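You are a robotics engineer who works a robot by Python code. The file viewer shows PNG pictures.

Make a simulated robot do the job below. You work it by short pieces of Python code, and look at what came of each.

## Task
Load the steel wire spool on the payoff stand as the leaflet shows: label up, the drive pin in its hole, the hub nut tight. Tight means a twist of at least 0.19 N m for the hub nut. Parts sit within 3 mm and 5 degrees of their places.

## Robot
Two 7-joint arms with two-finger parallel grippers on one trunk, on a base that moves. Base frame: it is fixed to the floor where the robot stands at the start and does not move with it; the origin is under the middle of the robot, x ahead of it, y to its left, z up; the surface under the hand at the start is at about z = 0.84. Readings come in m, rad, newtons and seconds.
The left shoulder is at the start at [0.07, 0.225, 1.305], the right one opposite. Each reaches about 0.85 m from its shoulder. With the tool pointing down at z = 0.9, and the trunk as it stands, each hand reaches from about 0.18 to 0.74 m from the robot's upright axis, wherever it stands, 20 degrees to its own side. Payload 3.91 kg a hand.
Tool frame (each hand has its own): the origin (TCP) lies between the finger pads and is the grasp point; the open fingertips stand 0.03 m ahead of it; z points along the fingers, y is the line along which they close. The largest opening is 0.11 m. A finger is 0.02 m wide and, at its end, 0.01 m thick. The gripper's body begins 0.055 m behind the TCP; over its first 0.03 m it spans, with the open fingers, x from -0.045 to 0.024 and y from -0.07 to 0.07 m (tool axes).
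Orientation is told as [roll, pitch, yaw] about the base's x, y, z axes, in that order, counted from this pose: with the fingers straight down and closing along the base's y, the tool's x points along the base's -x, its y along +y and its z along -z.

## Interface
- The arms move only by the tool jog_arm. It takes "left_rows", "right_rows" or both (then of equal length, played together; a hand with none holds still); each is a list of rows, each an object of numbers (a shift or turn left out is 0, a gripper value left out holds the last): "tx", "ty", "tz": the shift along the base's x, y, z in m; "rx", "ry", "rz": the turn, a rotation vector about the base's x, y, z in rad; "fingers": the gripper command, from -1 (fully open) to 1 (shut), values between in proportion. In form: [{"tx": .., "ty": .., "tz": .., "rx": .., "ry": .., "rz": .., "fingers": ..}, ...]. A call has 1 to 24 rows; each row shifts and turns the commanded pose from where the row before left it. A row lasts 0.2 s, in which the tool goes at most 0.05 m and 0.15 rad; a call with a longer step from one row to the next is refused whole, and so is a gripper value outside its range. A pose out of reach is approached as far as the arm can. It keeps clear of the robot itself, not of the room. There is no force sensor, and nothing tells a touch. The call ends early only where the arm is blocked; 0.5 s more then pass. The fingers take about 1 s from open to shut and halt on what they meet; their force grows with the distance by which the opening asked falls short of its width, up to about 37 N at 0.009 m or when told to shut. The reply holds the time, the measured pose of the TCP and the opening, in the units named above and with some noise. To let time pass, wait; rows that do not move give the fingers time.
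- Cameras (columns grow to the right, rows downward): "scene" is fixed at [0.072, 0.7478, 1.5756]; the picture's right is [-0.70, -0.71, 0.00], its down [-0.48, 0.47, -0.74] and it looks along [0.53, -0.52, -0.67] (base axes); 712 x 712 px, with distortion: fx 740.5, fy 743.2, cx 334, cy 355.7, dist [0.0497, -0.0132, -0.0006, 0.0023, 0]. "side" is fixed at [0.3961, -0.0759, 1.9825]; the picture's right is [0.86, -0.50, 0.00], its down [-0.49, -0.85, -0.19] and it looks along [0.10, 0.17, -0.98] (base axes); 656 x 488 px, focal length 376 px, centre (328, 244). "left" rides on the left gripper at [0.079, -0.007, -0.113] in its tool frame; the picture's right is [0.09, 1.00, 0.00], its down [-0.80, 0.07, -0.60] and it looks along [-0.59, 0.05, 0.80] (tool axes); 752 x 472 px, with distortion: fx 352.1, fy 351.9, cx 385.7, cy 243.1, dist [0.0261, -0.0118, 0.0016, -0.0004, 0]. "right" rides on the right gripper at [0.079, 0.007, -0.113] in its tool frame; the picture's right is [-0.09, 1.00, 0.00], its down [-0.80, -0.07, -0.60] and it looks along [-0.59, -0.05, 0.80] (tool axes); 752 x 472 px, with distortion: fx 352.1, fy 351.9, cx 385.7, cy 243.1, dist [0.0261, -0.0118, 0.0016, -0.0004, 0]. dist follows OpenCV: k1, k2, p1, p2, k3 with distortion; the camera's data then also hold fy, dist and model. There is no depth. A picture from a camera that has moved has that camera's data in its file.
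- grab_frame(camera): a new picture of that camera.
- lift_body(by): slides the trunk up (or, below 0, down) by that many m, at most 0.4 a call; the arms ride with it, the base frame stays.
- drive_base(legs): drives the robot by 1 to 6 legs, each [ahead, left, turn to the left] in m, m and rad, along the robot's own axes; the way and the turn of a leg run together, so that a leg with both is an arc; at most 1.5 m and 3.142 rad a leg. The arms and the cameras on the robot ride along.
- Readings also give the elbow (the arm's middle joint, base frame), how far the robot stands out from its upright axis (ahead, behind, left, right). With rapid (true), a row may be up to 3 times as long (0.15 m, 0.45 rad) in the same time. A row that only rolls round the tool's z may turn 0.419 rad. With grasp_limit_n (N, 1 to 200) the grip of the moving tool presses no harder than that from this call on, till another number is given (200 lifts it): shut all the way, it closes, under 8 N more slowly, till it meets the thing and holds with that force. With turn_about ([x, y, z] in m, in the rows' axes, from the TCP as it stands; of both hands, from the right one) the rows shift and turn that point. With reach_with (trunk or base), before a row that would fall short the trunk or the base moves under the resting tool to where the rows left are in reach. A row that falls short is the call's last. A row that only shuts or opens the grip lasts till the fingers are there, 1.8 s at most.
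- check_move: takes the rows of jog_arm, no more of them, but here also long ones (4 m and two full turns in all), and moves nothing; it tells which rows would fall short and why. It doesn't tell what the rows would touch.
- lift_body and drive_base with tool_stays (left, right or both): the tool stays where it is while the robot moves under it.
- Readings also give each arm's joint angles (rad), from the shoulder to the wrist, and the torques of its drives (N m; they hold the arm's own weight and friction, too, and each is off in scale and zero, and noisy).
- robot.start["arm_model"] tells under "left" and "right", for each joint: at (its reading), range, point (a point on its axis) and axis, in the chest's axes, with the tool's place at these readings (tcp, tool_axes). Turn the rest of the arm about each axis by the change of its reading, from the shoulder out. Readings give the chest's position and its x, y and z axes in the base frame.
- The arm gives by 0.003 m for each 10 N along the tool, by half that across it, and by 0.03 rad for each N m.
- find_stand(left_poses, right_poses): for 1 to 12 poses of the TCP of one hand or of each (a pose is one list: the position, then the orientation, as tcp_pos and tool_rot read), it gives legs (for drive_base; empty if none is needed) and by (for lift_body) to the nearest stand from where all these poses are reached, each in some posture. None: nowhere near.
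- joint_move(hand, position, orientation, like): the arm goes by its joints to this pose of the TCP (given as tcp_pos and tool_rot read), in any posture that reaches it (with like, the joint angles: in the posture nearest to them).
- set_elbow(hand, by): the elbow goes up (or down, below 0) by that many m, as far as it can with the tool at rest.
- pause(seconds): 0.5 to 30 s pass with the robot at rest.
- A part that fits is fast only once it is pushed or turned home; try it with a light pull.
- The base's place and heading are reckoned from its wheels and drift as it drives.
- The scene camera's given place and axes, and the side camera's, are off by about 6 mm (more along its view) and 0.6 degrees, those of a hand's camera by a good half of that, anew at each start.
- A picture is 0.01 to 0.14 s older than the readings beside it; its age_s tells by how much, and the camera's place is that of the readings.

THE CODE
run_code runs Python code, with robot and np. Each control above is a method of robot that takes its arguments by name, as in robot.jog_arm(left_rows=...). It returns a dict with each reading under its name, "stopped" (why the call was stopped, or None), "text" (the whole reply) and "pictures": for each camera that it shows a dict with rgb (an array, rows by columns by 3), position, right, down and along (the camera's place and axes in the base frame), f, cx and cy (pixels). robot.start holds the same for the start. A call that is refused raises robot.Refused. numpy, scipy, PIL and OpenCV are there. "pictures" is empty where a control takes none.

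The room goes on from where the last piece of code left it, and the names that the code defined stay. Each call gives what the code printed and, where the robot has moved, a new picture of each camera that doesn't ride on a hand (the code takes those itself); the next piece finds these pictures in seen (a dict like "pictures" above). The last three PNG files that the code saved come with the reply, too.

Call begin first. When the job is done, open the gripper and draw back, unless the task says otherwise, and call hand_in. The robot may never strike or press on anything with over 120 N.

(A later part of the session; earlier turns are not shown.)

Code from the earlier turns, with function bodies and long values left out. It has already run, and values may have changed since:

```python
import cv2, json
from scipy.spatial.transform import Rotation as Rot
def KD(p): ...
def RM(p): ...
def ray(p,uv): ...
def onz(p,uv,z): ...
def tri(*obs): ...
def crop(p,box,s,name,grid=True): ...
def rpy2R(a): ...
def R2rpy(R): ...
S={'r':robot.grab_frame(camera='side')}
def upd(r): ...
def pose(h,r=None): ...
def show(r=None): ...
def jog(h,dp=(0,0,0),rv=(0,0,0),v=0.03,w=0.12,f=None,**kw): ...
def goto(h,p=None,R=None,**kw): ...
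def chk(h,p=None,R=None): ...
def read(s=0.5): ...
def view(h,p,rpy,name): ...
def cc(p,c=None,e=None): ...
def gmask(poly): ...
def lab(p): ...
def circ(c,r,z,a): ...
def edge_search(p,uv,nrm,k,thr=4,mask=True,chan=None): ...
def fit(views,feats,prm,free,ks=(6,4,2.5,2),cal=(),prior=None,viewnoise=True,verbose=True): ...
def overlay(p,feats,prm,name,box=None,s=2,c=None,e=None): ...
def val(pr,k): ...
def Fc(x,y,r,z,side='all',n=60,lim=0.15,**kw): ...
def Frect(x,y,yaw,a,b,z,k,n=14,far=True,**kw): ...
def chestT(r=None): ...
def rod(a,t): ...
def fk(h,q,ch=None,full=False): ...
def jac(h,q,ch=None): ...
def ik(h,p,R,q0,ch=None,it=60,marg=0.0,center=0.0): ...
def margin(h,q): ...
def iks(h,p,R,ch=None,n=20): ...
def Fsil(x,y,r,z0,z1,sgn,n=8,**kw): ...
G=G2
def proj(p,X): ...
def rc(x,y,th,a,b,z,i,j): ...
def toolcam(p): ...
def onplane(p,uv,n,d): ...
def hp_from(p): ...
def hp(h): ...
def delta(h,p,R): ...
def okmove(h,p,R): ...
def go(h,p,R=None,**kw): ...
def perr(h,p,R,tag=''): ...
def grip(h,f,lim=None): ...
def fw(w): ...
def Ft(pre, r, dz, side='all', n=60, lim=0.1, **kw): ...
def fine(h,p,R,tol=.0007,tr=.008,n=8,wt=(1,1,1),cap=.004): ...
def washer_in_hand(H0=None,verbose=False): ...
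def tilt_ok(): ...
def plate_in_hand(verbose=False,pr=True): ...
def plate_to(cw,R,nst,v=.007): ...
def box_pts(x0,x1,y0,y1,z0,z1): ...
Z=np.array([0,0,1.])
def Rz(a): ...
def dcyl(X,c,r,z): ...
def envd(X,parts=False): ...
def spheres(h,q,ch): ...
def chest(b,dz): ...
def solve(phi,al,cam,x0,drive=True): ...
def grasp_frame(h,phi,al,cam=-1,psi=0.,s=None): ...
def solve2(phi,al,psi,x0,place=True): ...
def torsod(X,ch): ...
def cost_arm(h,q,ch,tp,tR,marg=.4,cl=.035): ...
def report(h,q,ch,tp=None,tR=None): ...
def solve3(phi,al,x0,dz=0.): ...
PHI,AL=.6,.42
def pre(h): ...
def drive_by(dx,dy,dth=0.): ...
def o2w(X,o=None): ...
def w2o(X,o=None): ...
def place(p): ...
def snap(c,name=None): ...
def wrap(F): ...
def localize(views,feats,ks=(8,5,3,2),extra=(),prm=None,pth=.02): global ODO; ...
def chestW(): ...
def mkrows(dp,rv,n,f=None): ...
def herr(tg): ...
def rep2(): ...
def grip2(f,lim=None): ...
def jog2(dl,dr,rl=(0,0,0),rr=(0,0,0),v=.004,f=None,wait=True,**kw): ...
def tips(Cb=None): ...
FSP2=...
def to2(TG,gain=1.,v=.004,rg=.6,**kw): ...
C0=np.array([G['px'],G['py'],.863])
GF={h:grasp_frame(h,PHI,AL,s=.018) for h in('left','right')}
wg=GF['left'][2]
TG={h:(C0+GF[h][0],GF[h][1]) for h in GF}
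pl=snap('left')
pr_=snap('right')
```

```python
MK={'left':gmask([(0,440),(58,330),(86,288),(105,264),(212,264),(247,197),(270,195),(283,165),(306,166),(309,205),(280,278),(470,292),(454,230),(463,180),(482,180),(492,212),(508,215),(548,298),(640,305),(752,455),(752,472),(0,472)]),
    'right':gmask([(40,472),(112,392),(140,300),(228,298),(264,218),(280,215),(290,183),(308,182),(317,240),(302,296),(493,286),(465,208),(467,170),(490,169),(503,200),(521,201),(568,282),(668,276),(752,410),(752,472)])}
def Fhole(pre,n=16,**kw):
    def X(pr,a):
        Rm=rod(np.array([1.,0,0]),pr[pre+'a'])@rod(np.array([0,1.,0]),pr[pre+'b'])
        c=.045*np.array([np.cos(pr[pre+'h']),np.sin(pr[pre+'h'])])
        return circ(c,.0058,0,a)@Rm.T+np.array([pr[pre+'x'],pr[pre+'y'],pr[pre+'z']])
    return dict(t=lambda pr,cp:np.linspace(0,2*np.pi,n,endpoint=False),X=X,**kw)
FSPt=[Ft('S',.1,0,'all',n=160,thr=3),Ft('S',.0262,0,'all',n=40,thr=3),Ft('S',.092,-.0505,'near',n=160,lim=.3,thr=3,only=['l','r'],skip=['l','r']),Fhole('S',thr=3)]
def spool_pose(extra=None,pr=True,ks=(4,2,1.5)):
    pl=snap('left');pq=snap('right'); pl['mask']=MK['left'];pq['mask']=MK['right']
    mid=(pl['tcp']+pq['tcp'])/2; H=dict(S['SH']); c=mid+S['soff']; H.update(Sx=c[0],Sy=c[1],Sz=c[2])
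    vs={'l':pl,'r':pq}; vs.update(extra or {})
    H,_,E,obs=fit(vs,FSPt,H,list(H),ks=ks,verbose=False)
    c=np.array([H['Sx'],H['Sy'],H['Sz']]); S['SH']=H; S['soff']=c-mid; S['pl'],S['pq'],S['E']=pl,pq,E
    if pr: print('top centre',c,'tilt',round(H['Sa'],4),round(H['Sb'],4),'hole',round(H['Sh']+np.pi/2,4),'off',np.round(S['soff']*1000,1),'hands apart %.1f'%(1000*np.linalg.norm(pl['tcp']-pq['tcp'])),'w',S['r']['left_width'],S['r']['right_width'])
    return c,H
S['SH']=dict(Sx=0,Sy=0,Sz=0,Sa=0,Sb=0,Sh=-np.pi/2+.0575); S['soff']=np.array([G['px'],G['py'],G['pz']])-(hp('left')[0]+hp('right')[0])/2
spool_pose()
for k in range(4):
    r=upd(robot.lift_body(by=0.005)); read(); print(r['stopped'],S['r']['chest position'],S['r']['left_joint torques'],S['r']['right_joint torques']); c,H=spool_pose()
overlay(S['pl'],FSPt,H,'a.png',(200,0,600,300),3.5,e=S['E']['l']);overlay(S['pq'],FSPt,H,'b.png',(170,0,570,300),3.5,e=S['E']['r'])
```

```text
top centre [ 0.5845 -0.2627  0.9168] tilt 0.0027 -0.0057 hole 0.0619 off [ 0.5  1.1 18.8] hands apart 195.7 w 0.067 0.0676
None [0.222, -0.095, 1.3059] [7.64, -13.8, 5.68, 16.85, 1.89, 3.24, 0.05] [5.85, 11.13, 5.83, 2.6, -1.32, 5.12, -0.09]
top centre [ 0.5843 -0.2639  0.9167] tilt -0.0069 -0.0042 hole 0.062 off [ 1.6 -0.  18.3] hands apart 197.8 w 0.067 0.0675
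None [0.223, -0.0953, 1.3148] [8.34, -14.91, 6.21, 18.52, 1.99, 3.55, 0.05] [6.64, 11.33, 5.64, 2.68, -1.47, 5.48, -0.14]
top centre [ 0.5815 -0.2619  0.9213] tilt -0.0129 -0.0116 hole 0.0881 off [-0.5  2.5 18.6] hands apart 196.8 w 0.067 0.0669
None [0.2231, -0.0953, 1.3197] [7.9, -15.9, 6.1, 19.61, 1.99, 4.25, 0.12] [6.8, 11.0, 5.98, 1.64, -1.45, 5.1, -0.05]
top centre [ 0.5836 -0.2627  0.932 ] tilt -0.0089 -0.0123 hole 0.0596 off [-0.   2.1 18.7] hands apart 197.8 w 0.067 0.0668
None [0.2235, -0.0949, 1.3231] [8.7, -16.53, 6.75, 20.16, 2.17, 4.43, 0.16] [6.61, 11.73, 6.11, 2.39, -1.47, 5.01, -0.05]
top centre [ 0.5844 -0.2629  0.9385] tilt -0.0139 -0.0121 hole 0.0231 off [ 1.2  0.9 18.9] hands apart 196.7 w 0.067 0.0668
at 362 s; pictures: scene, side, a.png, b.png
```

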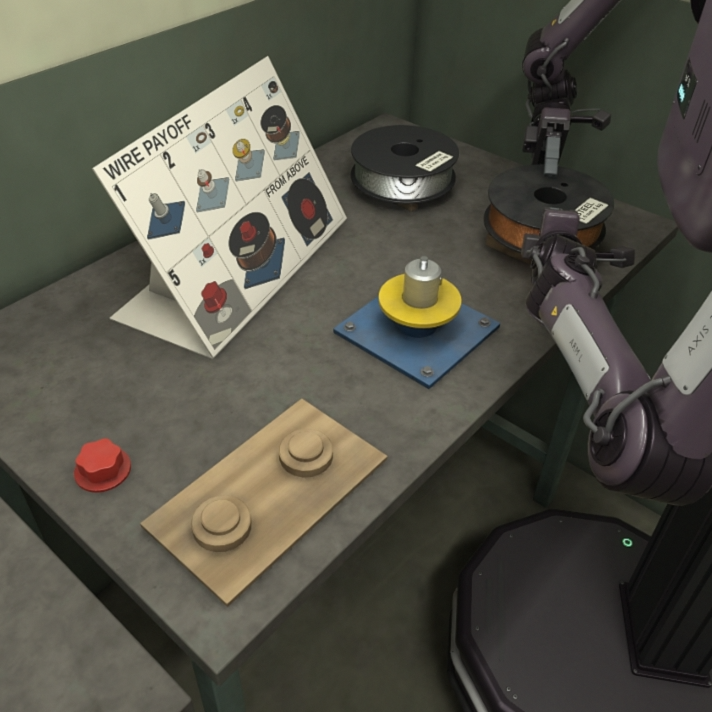

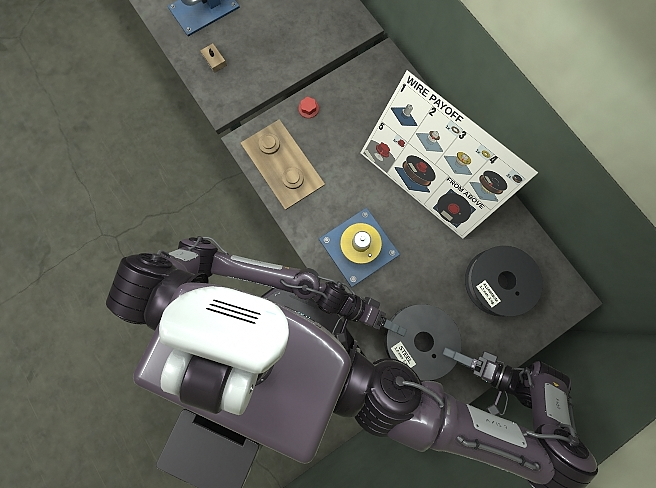

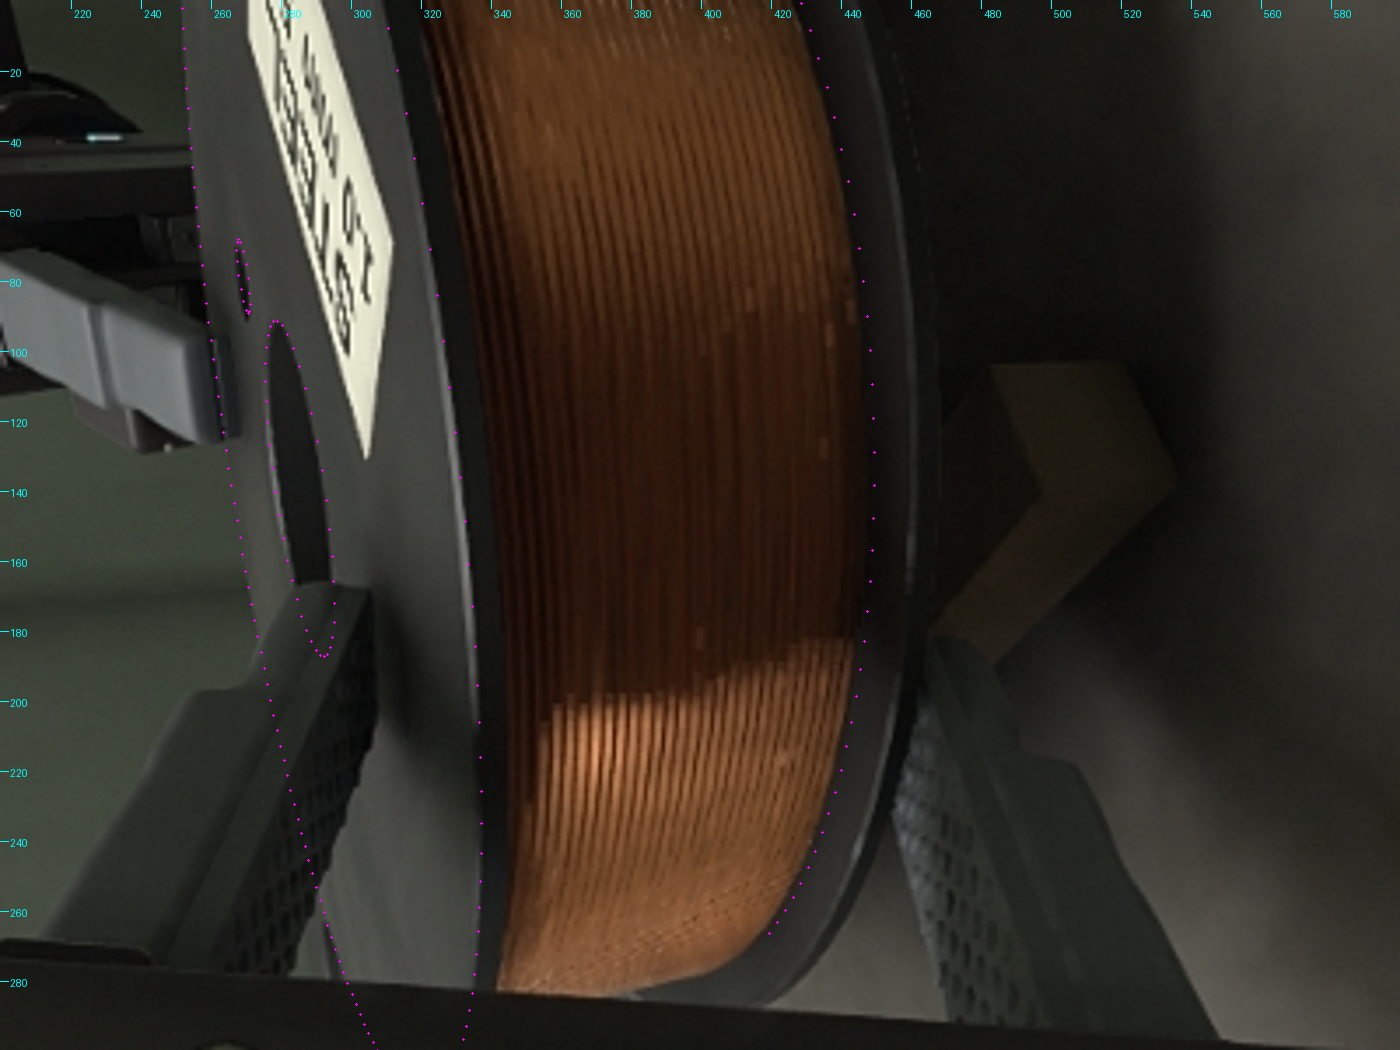

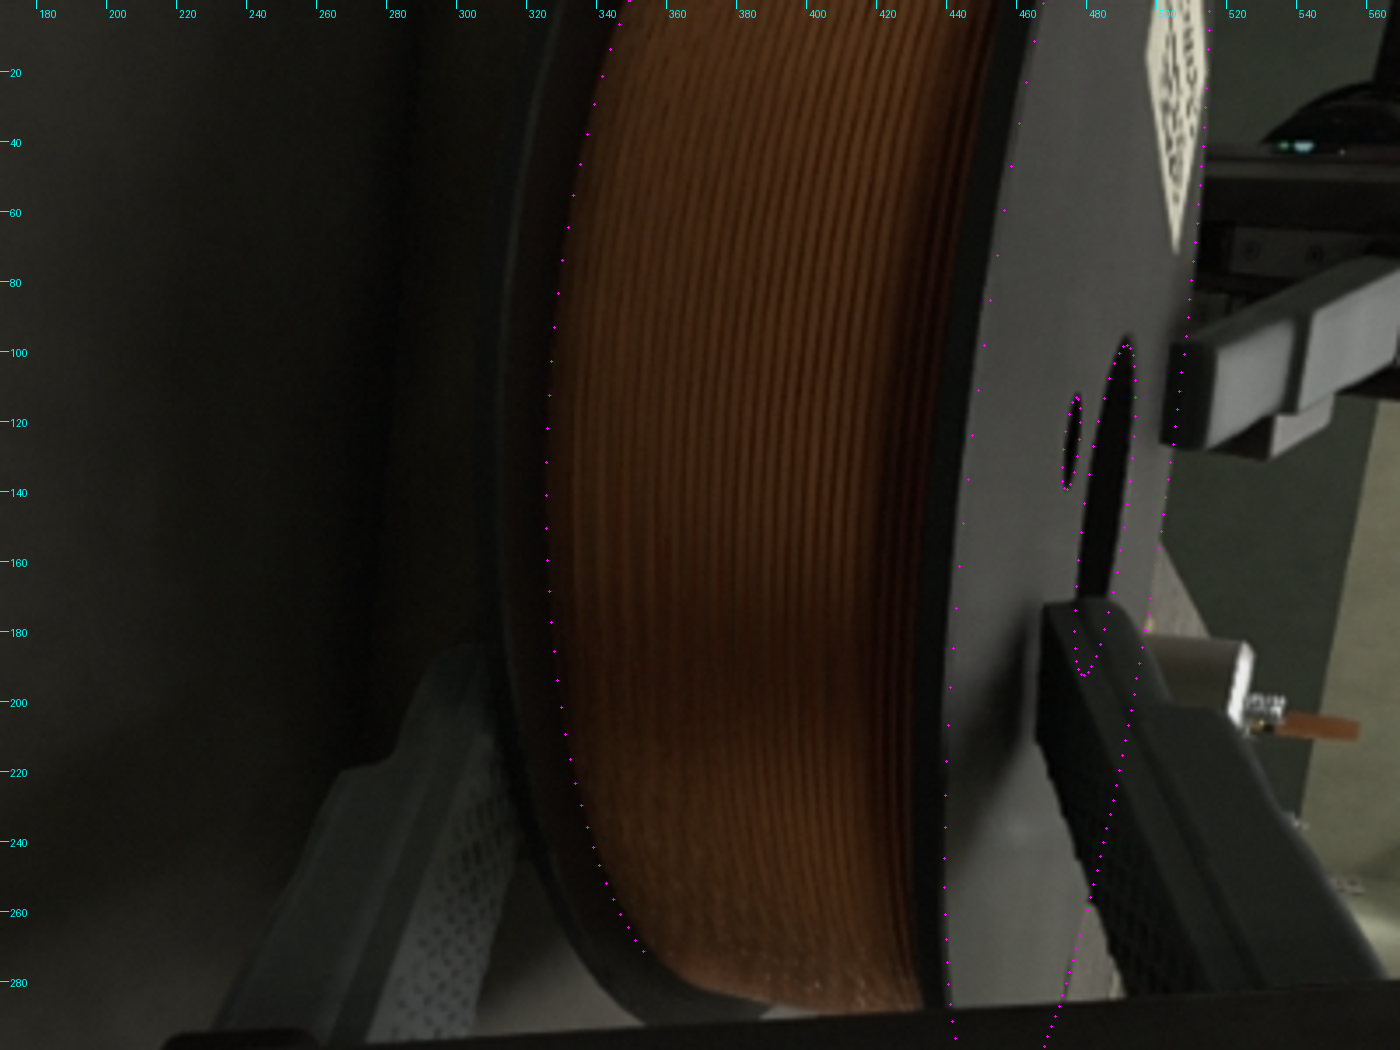

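```python
def lblpos(p,box):
    g=cv2.cvtColor(p['rgb'],cv2.COLOR_RGB2GRAY).astype(np.float32)[box[1]:box[3],box[0]:box[2]]; return g
BX={'left':(262,2,345,150),'right':(432,2,512,160)}
REF={'left':lblpos(S['pl'],BX['left']),'right':lblpos(S['pq'],BX['right'])}
def slip():
    out=[]
    for h in BX:
        p=snap(h); g=lblpos(p,BX[h]); Wm=np.eye(2,3,dtype=np.float32)
        try: cc_,Wm=cv2.findTransformECC(REF[h],g,Wm,cv2.MOTION_TRANSLATION,(3,50,1e-4),None,3)
        except Exception as e: cc_=0
        out.append((h,round(float(cc_),2),np.round(Wm[:,2],2),S['r'][h+'_width']))
    print('slip px',out); return max(np.abs(o[2]).max() for o in out)
for k in range(3):
    read(3); slip()
sd=snap('side');sc=snap('scene')
c,H=spool_pose({'SD':sd,'SC':sc})
overlay(sd,FSPt,H,'a.png',(370,290,480,400),8);overlay(sc,FSPt,H,'b.png',(470,140,640,290),6)
print(S['r']['trunk travel left (down, up)'])
```

```text
slip px [('left', 0.99, array([-0.02, -0.01], dtype=float32), 0.067), ('right', 1.0, array([ 0.02, -0.02], dtype=float32), 0.0668)]
slip px [('left', 1.0, array([-0.02,  0.03], dtype=float32), 0.067), ('right', 1.0, array([ 0.03, -0.03], dtype=float32), 0.0668)]
slip px [('left', 1.0, array([-0.01,  0.  ], dtype=float32), 0.067), ('right', 1.0, array([ 0.05, -0.03], dtype=float32), 0.0668)]
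top centre [ 0.5846 -0.2634  0.9377] tilt -0.0131 -0.0106 hole 0.0565 off [ 1.2  0.5 18.3] hands apart 196.8 w 0.067 0.0668
[-0.82, 0.12]
at 371 s; pictures: scene, side, a.png, b.png
```

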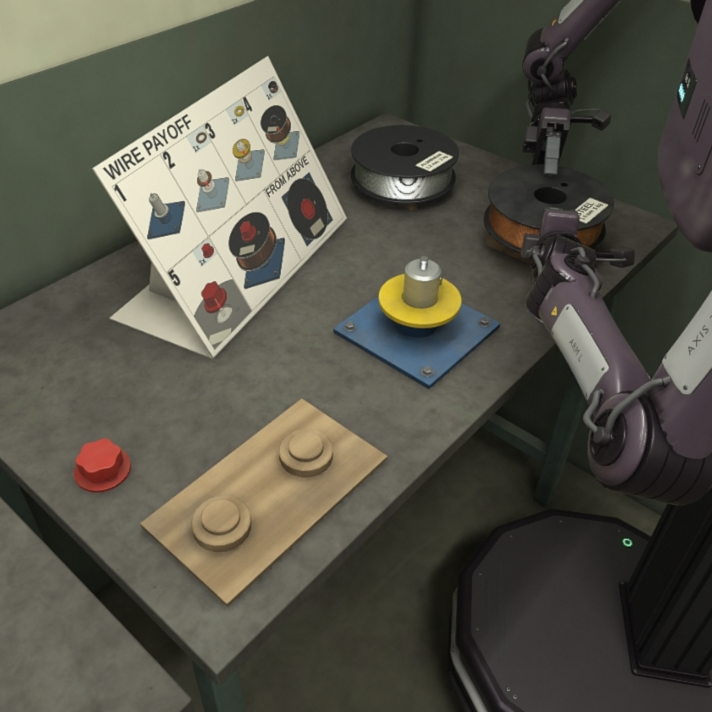

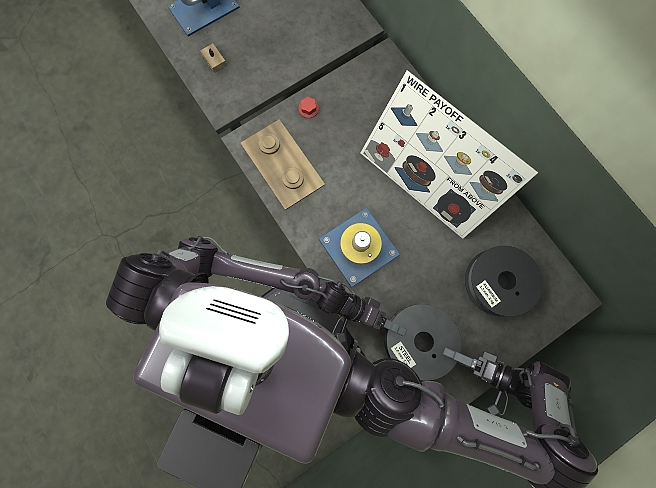

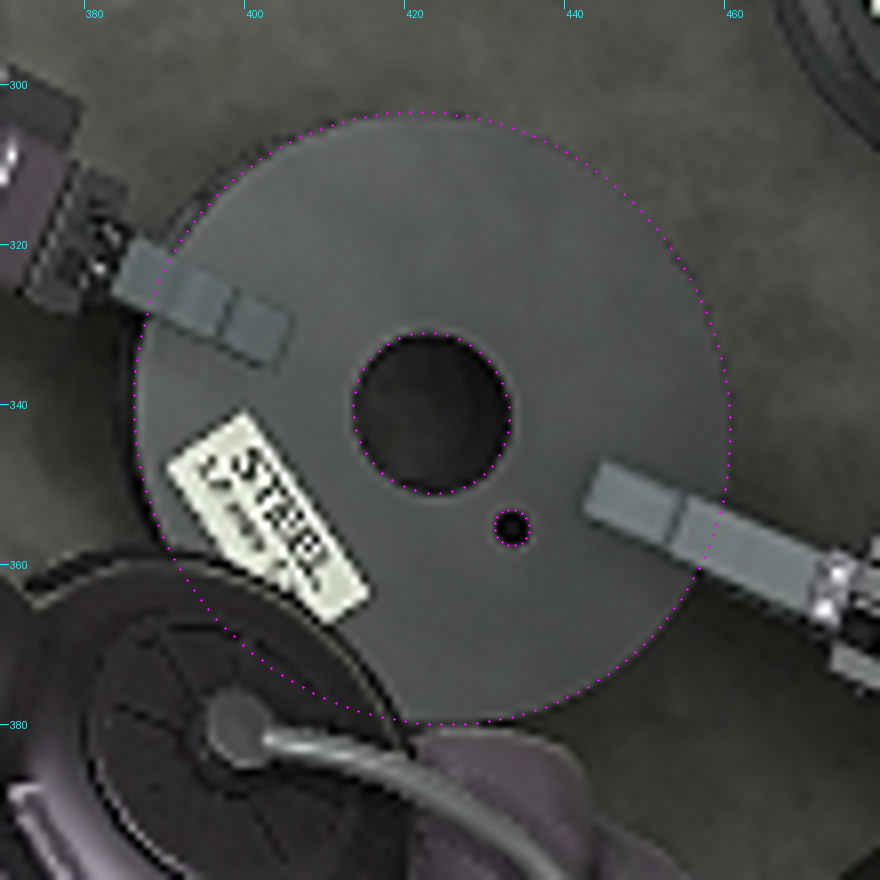

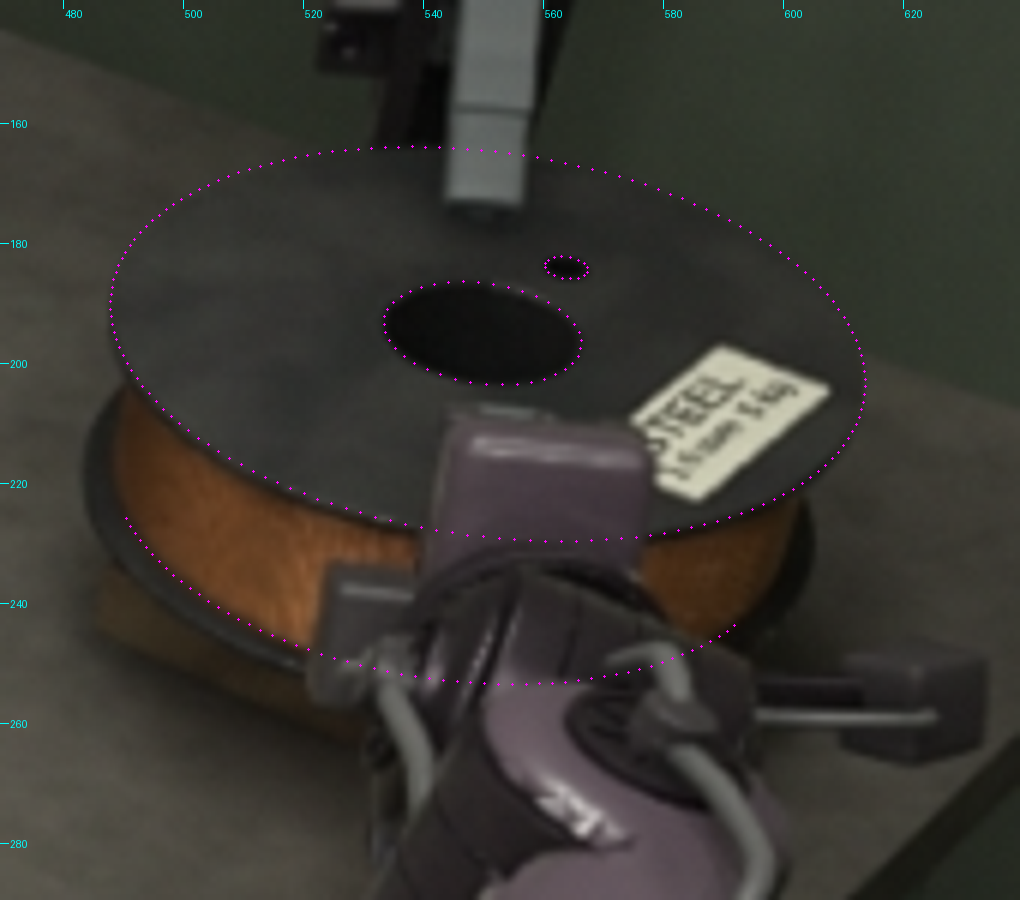

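```python
drive_by(0,.02); s1=slip(); spool_pose()
assert s1<3
for k in range(2):
    r=upd(robot.lift_body(by=0.055)); read(); print(r['stopped'],r['trunk travel left (down, up)']); assert slip()<3; spool_pose()
rep2(); show()
```

```text
None [0.2163, -0.0689, 0.63]
slip px [('left', 0.99, array([ 0.03, -0.5 ], dtype=float32), 0.0664), ('right', 0.94, array([-3.52,  0.67], dtype=float32), 0.0658)]
top centre [ 0.5892 -0.239   0.9378] tilt -0.0055 -0.0292 hole 0.0076 off [ 3.7 -0.5 18.1] hands apart 198.4 w 0.0664 0.0658
Traceback (most recent call last):
  File "code57", line 3, in <module>
    assert s1<3
           ^^^^
AssertionError
at 373 s; pictures: scene, side
```

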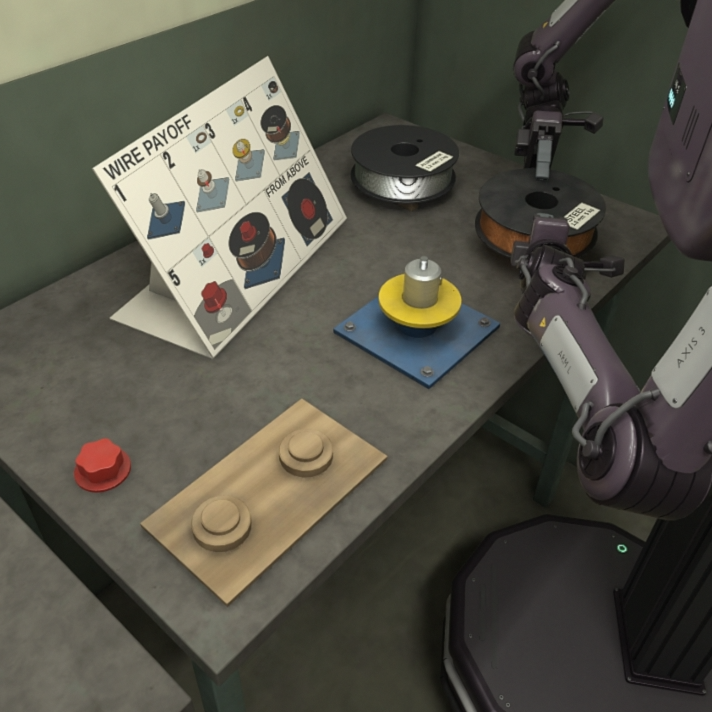

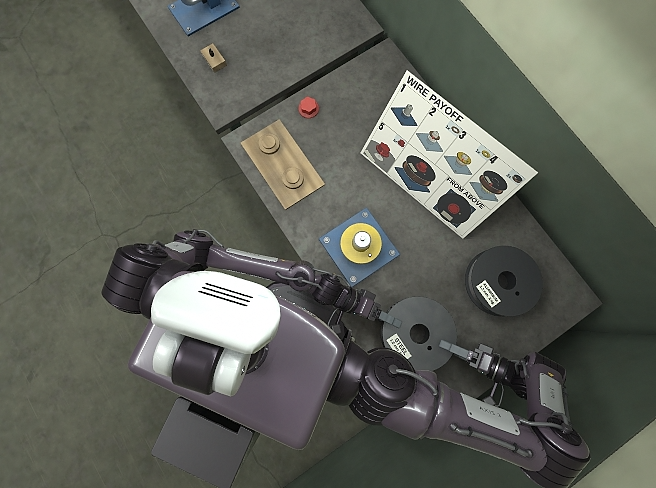

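```python
read(1); slip(); show()
sd=snap('side');sc=snap('scene')
c,H=spool_pose()
Cb=c-[0,0,.054]; tips(Cb)
for h in('left','right'):
    p,R=hp(h); print(h,p,Rot.from_matrix(R@GF[h][1].T).as_rotvec(), 'tangential offset',(p-Cb)@np.cross(Z,GF[h][5]))
overlay(S['pl'],FSPt,H,'a.png',(200,0,600,300),3.5,e=S['E']['l']);overlay(S['pq'],FSPt,H,'b.png',(170,0,570,300),3.5,e=S['E']['r'])
```

```text
slip px [('left', 0.99, array([ 0.11, -0.52], dtype=float32), 0.0664), ('right', 0.92, array([-3.96,  1.21], dtype=float32), 0.0657)]
left [ 0.5301 -0.1554  0.918 ] [-1.188 -0.009  0.61 ] w 0.0664 q [0.276, 0.243, -1.414, 1.696, -0.283, -0.236, 1.855] tau [8.21, -14.38, 6.97, 19.53, 2.37, 3.76, 0.17] elb [0.1716, 0.2437, 1.041]
right [ 0.6444 -0.3173  0.9217] [1.182 0.01  0.609] w 0.0657 q [0.953, 1.541, -2.009, 1.302, -0.951, 1.374, 1.129] tau [6.31, 12.38, 5.34, 0.71, -1.62, 4.57, -0.22] elb [0.597, -0.4396, 1.2999]
t 373.6 stopped None base [0.2162, -0.0686, 0.63] chest [0.2242, -0.0744, 1.3228]
top centre [ 0.5892 -0.2438  0.9373] tilt -0.0189 -0.019 hole -0.0295 off [ 3.8 -2.7 17.2] hands apart 198.5 w 0.0664 0.0657
left lower pad tip r,z 87.8 -7.2  upper tip r,z 63.1 54.4  lowest above table 26.8 tau [8.21, -14.38, 6.97, 19.53, 2.37, 3.76, 0.17]
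right lower pad tip r,z 79.2 -3.2  upper tip r,z 54.3 57.5  lowest above table 30.8 tau [6.31, 12.38, 5.34, 0.71, -1.62, 4.57, -0.22]
left [ 0.5291 -0.1594  0.9182] [-0.0258 -0.0299  0.0008] tangential offset 0.00190740057168909
right [ 0.6417 -0.3229  0.922 ] [0.0211 0.0234 0.0046] tangential offset -0.001268760174795796
at 374 s; pictures: scene, side, a.png, b.png
```

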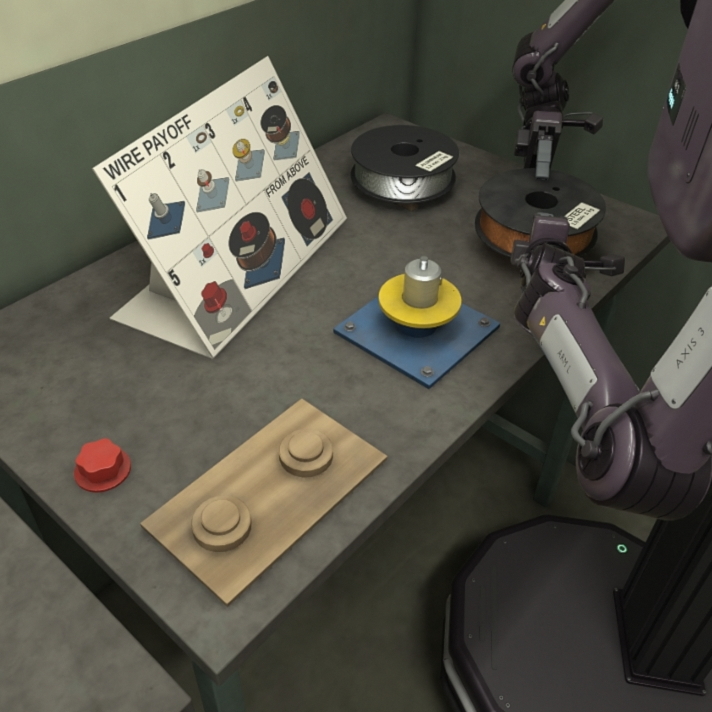

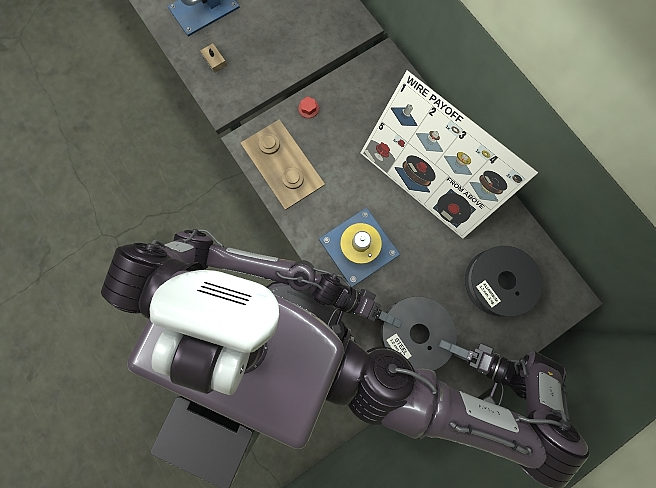

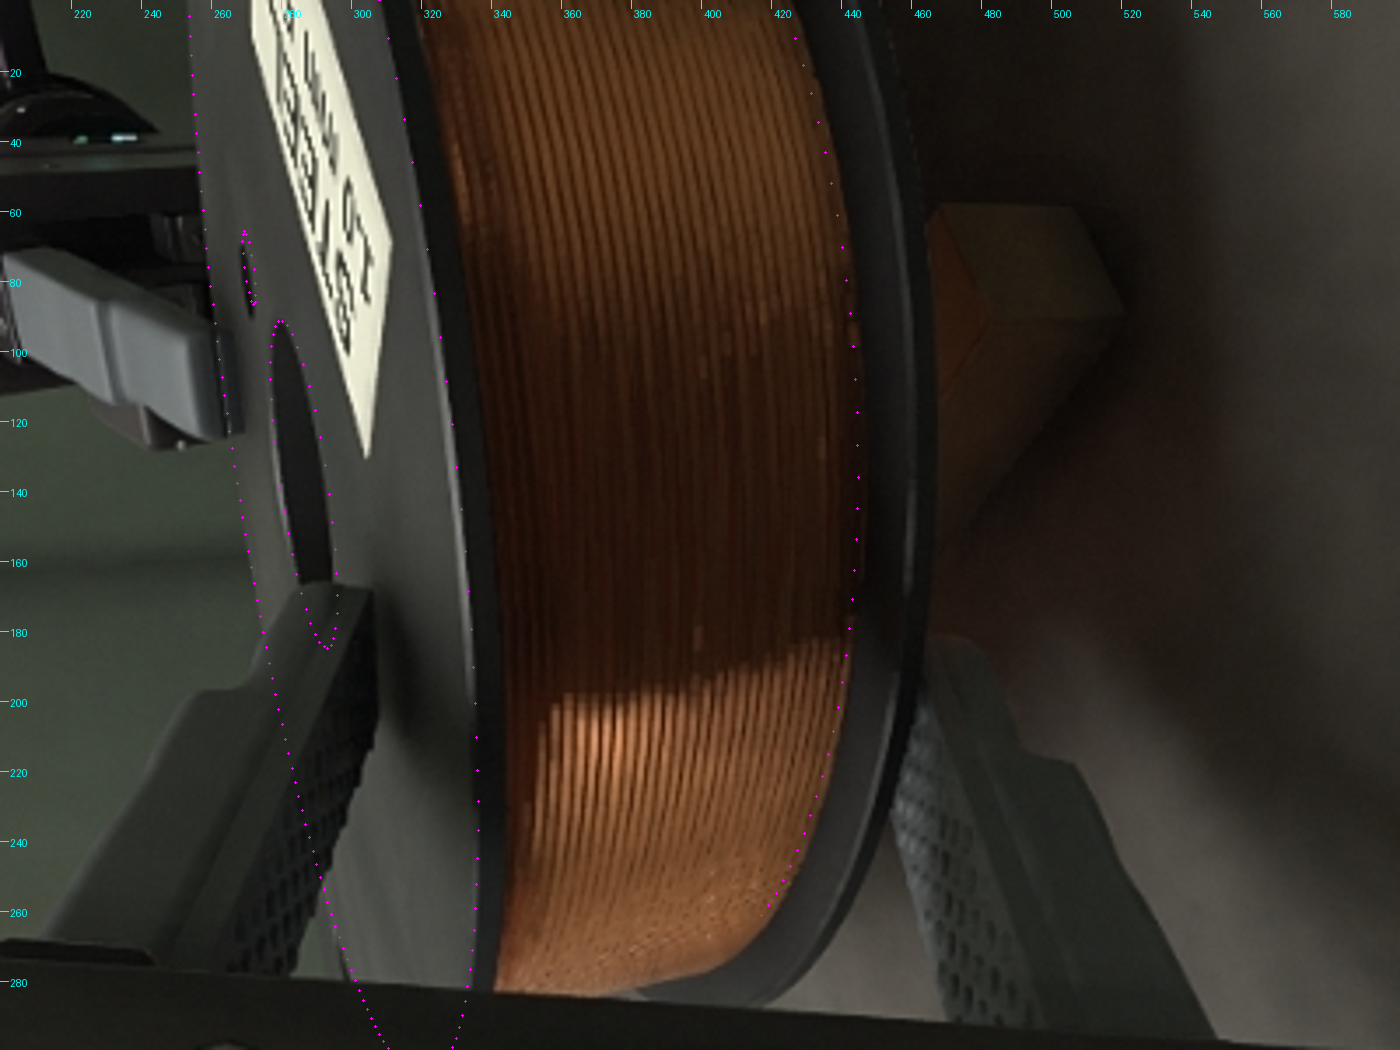

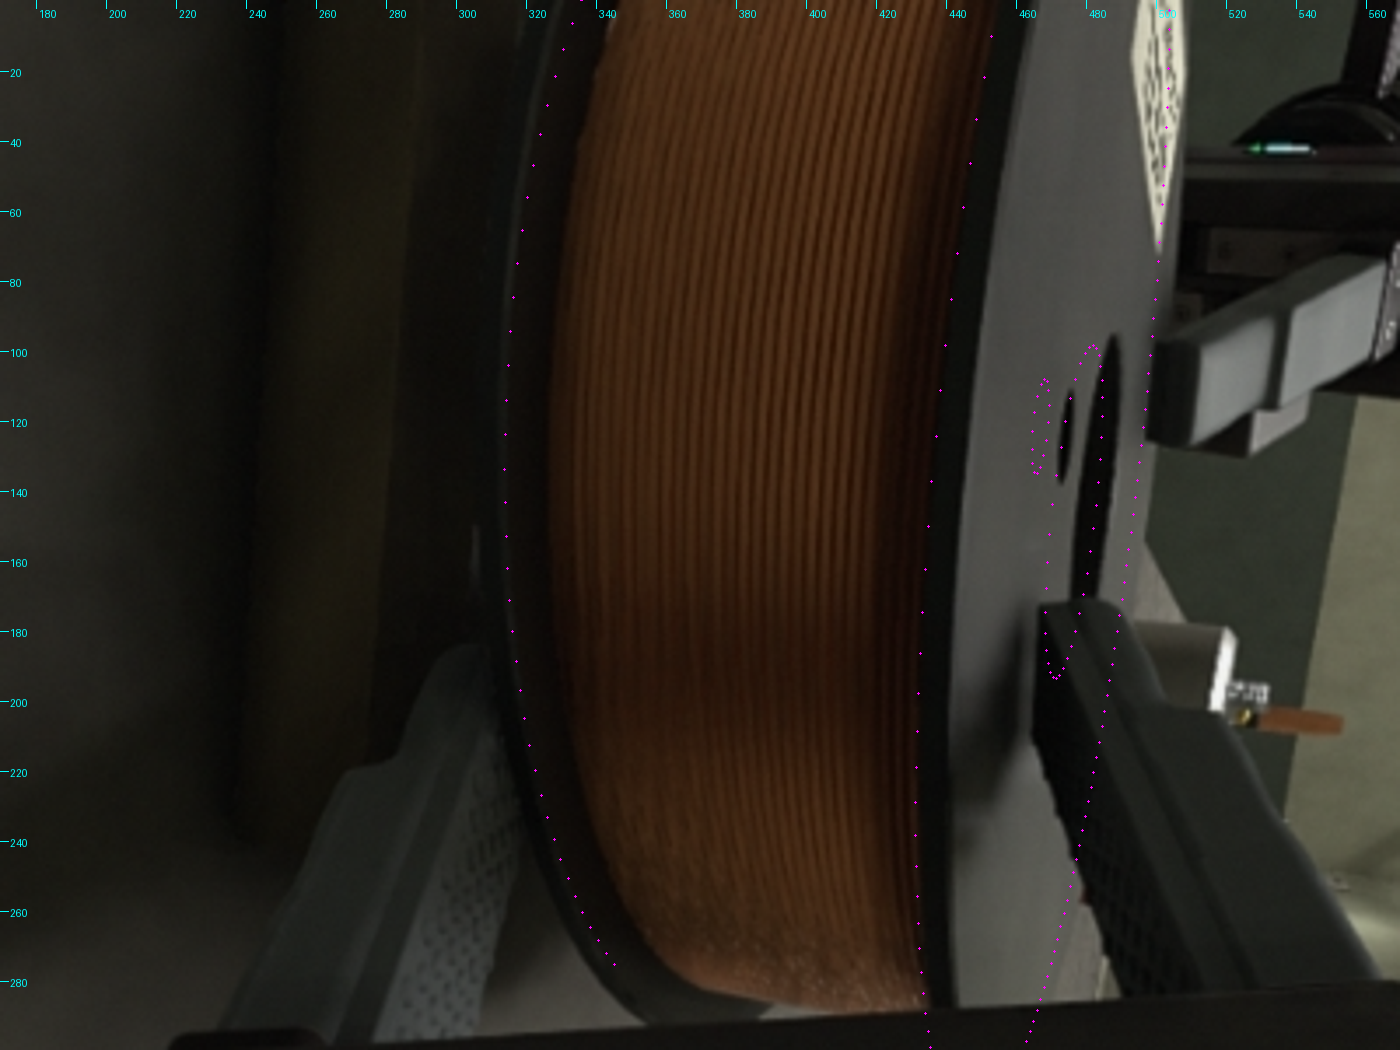

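```python
def H2T(H):
    return np.array([H['Sx'],H['Sy'],H['Sz']]),rod(np.array([1.,0,0]),H['Sa'])@rod(np.array([0,1.,0]),H['Sb'])@Rz(H['Sh'])
def T2H(c,R):
    a,b,h=Rot.from_matrix(R).as_euler('XYZ'); return dict(Sx=c[0],Sy=c[1],Sz=c[2],Sa=a,Sb=b,Sh=h)
F1=[Ft('S',.0995,0,'all',n=200,thr=3),Ft('S',.0262,0,'all',n=60,thr=3),Fhole('S',thr=3,n=24),Ft('S','pw','pwz','near',n=200,lim=.3,thr=3,chan=None)]
IH={}
PW=dict(pw=.092,pwz=-.0505)
def spool_hand(h,init=None,ks=(3,2,1.5),extra=()):
    p=snap(h); p['mask']=MK[h]
    if init is None: c=p['tcp']+p['R']@IH[h][0]; R=p['R']@IH[h][1]; H=T2H(c,R)
    else: H=dict(init)
    H,_,_,obs=fit({'a':p},F1,H|PW,list(H)+list(extra),ks=ks,viewnoise=False,verbose=bool(extra))
    c,R=H2T(H); IH[h]=(p['R'].T@(c-p['tcp']),p['R'].T@R); return p,H
def spool_fixed(H0,ks=(2.5,1.5,1.2),tilt=None):
    sd=snap('side');sc=snap('scene'); H={k:H0[k] for k in('Sx','Sy','Sz','Sa','Sb','Sh')}
    F=[Ft('S',.0997,0,'far',n=120,thr=3),Ft('S',.0262,0,'all',n=40,thr=3),Fhole('S',thr=3)]
    H,_,_,obs=fit({'SD':sd,'SC':sc},F,H,list(H),ks=ks,viewnoise=False,verbose=False,prior={'Sa':(H['Sa'],.005),'Sb':(H['Sb'],.005)})
    S['sd'],S['sc'],S['Ff']=sd,sc,F; return H
def fmt(H): return 'c %.4f %.4f %.4f tilt %.4f %.4f hole %.4f'%(H['Sx'],H['Sy'],H['Sz'],H['Sa'],H['Sb'],H['Sh']+np.pi/2)
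mid=(hp('left')[0]+hp('right')[0])/2+[.0005,.001,.0185]
H0=dict(Sx=mid[0],Sy=mid[1],Sz=mid[2],Sa=-.013,Sb=-.011,Sh=-np.pi/2+.055)
for h,nm,bx in(('left','a.png',(200,0,600,300)),('right','b.png',(170,0,570,300))):
    p,H=spool_hand(h,H0,ks=(4,3,2,1.5),extra=['pw','pwz']); print(h,fmt(H),IH[h][0]); overlay(p,F1,H,nm,bx,3.5)
print('fixed',fmt(spool_fixed(H0)))
```

```text
Sx=0.5873(1.4) Sy=-0.2419(1.1) Sz=0.9383(0.3) Sa=-0.0202(1.8) Sb=-0.0187(1.7) Sh=-1.5217(13.4) pw=0.0925(1.2) pwz=-0.0499(0.5)
med abs px 0.22733595079388197 n 166
left c 0.5873 -0.2419 0.9383 tilt -0.0202 -0.0187 hole 0.0491 [-0.0015 -0.0562  0.0862]
Sx=0.5854(0.5) Sy=-0.2379(1.7) Sz=0.9391(0.3) Sa=-0.0114(1.9) Sb=-0.0182(1.4) Sh=-1.4691(12.2) pw=0.0931(1.2) pwz=-0.0500(0.5)
med abs px 0.29589175186543437 n 161
right c 0.5854 -0.2379 0.9391 tilt -0.0114 -0.0182 hole 0.1017 [-0.0018  0.0545  0.0878]
fixed c 0.5856 -0.2401 0.9385 tilt -0.0163 -0.0118 hole 0.0564
at 374 s; pictures: a.png, b.png
```

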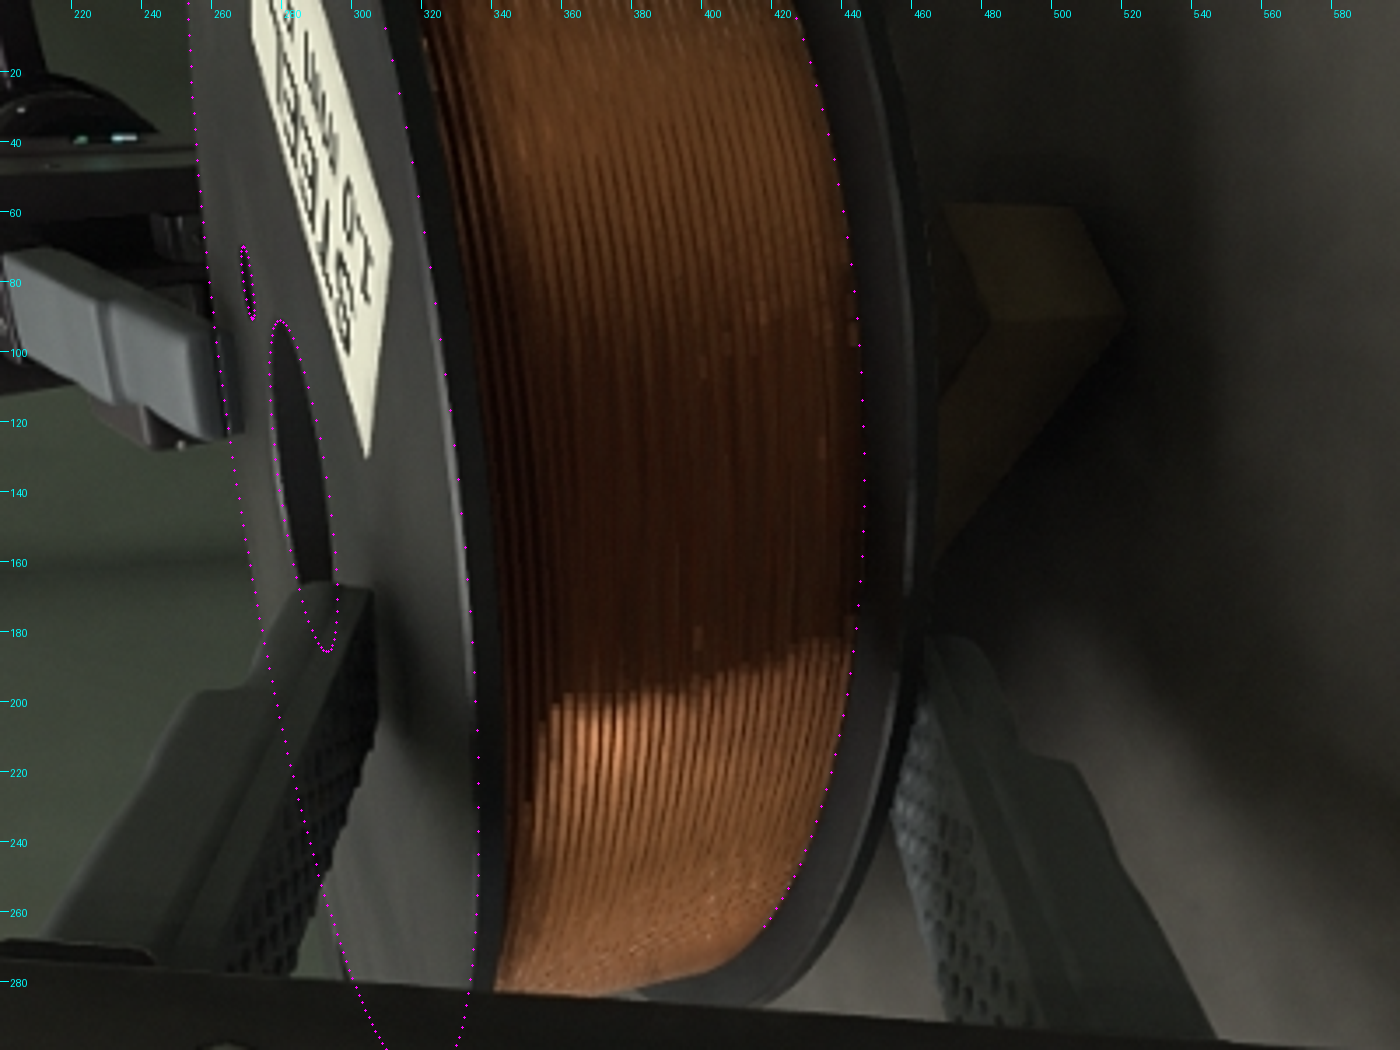

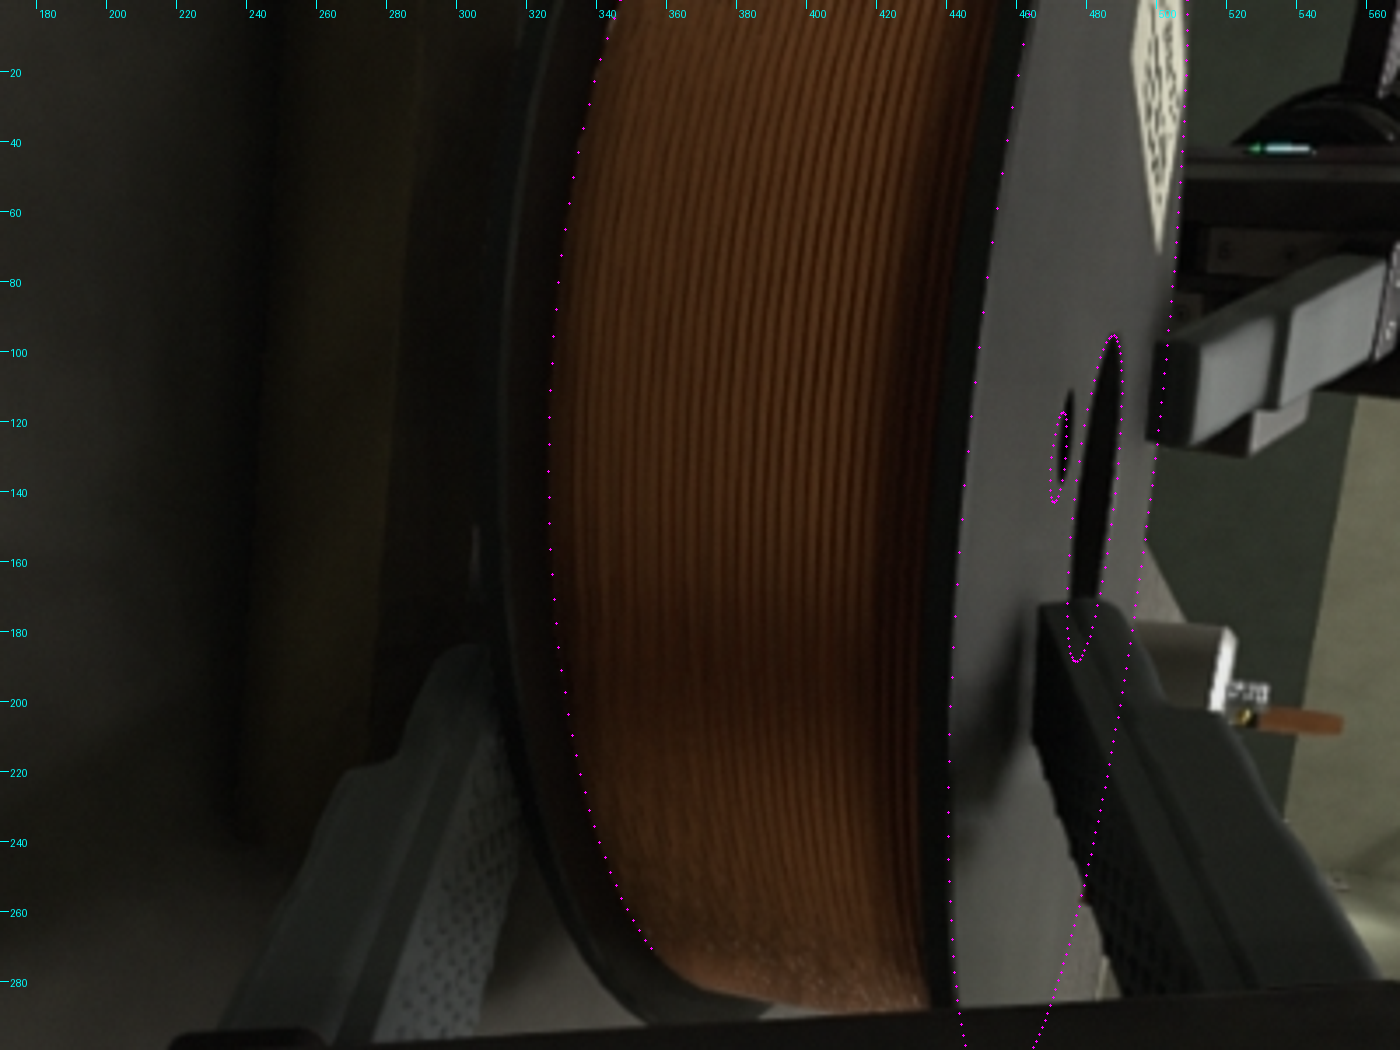

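```python
def sref():
    for h in BX: REF[h]=lblpos(snap(h),BX[h])
def state():
    a,b=hp('left'),hp('right'); print('hands apart %.1f'%(1000*np.linalg.norm(a[0]-b[0])),'alpha %.3f %.3f'%(np.arcsin(-a[1][2,2]),np.arcsin(-b[1][2,2])),'dz %.1f'%(1000*(b[0][2]-a[0][2])),'w',S['r']['left_width'],S['r']['right_width'],S['r']['left_joint torques'],S['r']['right_joint torques'])
    return (a[0]+b[0])/2
state()
jog2(-GF['left'][5]*.002+Z*.001,-GF['right'][5]*.002-Z*.001); state(); slip(); sref()
drive_by(0,.02); slip(); state()
read(1); slip()
```

```text
hands apart 198.5 alpha 0.382 0.389 dz 3.8 w 0.0664 0.0657 [8.21, -14.38, 6.97, 19.53, 2.37, 3.76, 0.17] [6.31, 12.38, 5.34, 0.71, -1.62, 4.57, -0.22]
hands apart 199.5 alpha 0.389 0.382 dz 0.7 w 0.0664 0.0657 [8.42, -17.76, 6.78, 21.2, 2.41, 4.4, 0.23] [6.6, 9.88, 5.61, 3.14, -1.37, 4.28, -0.18]
slip px [('left', 0.99, array([ 0.23, -0.5 ], dtype=float32), 0.0664), ('right', 0.92, array([-3.49,  0.08], dtype=float32), 0.0657)]
None [0.2113, -0.0489, 0.638]
slip px [('left', 1.0, array([0.02, 0.05], dtype=float32), 0.0664), ('right', 1.0, array([ 0.11, -0.07], dtype=float32), 0.0657)]
hands apart 197.0 alpha 0.391 0.383 dz 2.8 w 0.0664 0.0657 [8.73, -17.63, 7.05, 21.16, 2.43, 4.37, 0.2] [7.0, 10.94, 5.75, 3.46, -1.38, 4.19, -0.13]
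slip px [('left', 1.0, array([0.03, 0.05], dtype=float32), 0.0664), ('right', 1.0, array([ 0.1 , -0.07], dtype=float32), 0.0657)]
at 378 s; pictures: scene, side
```

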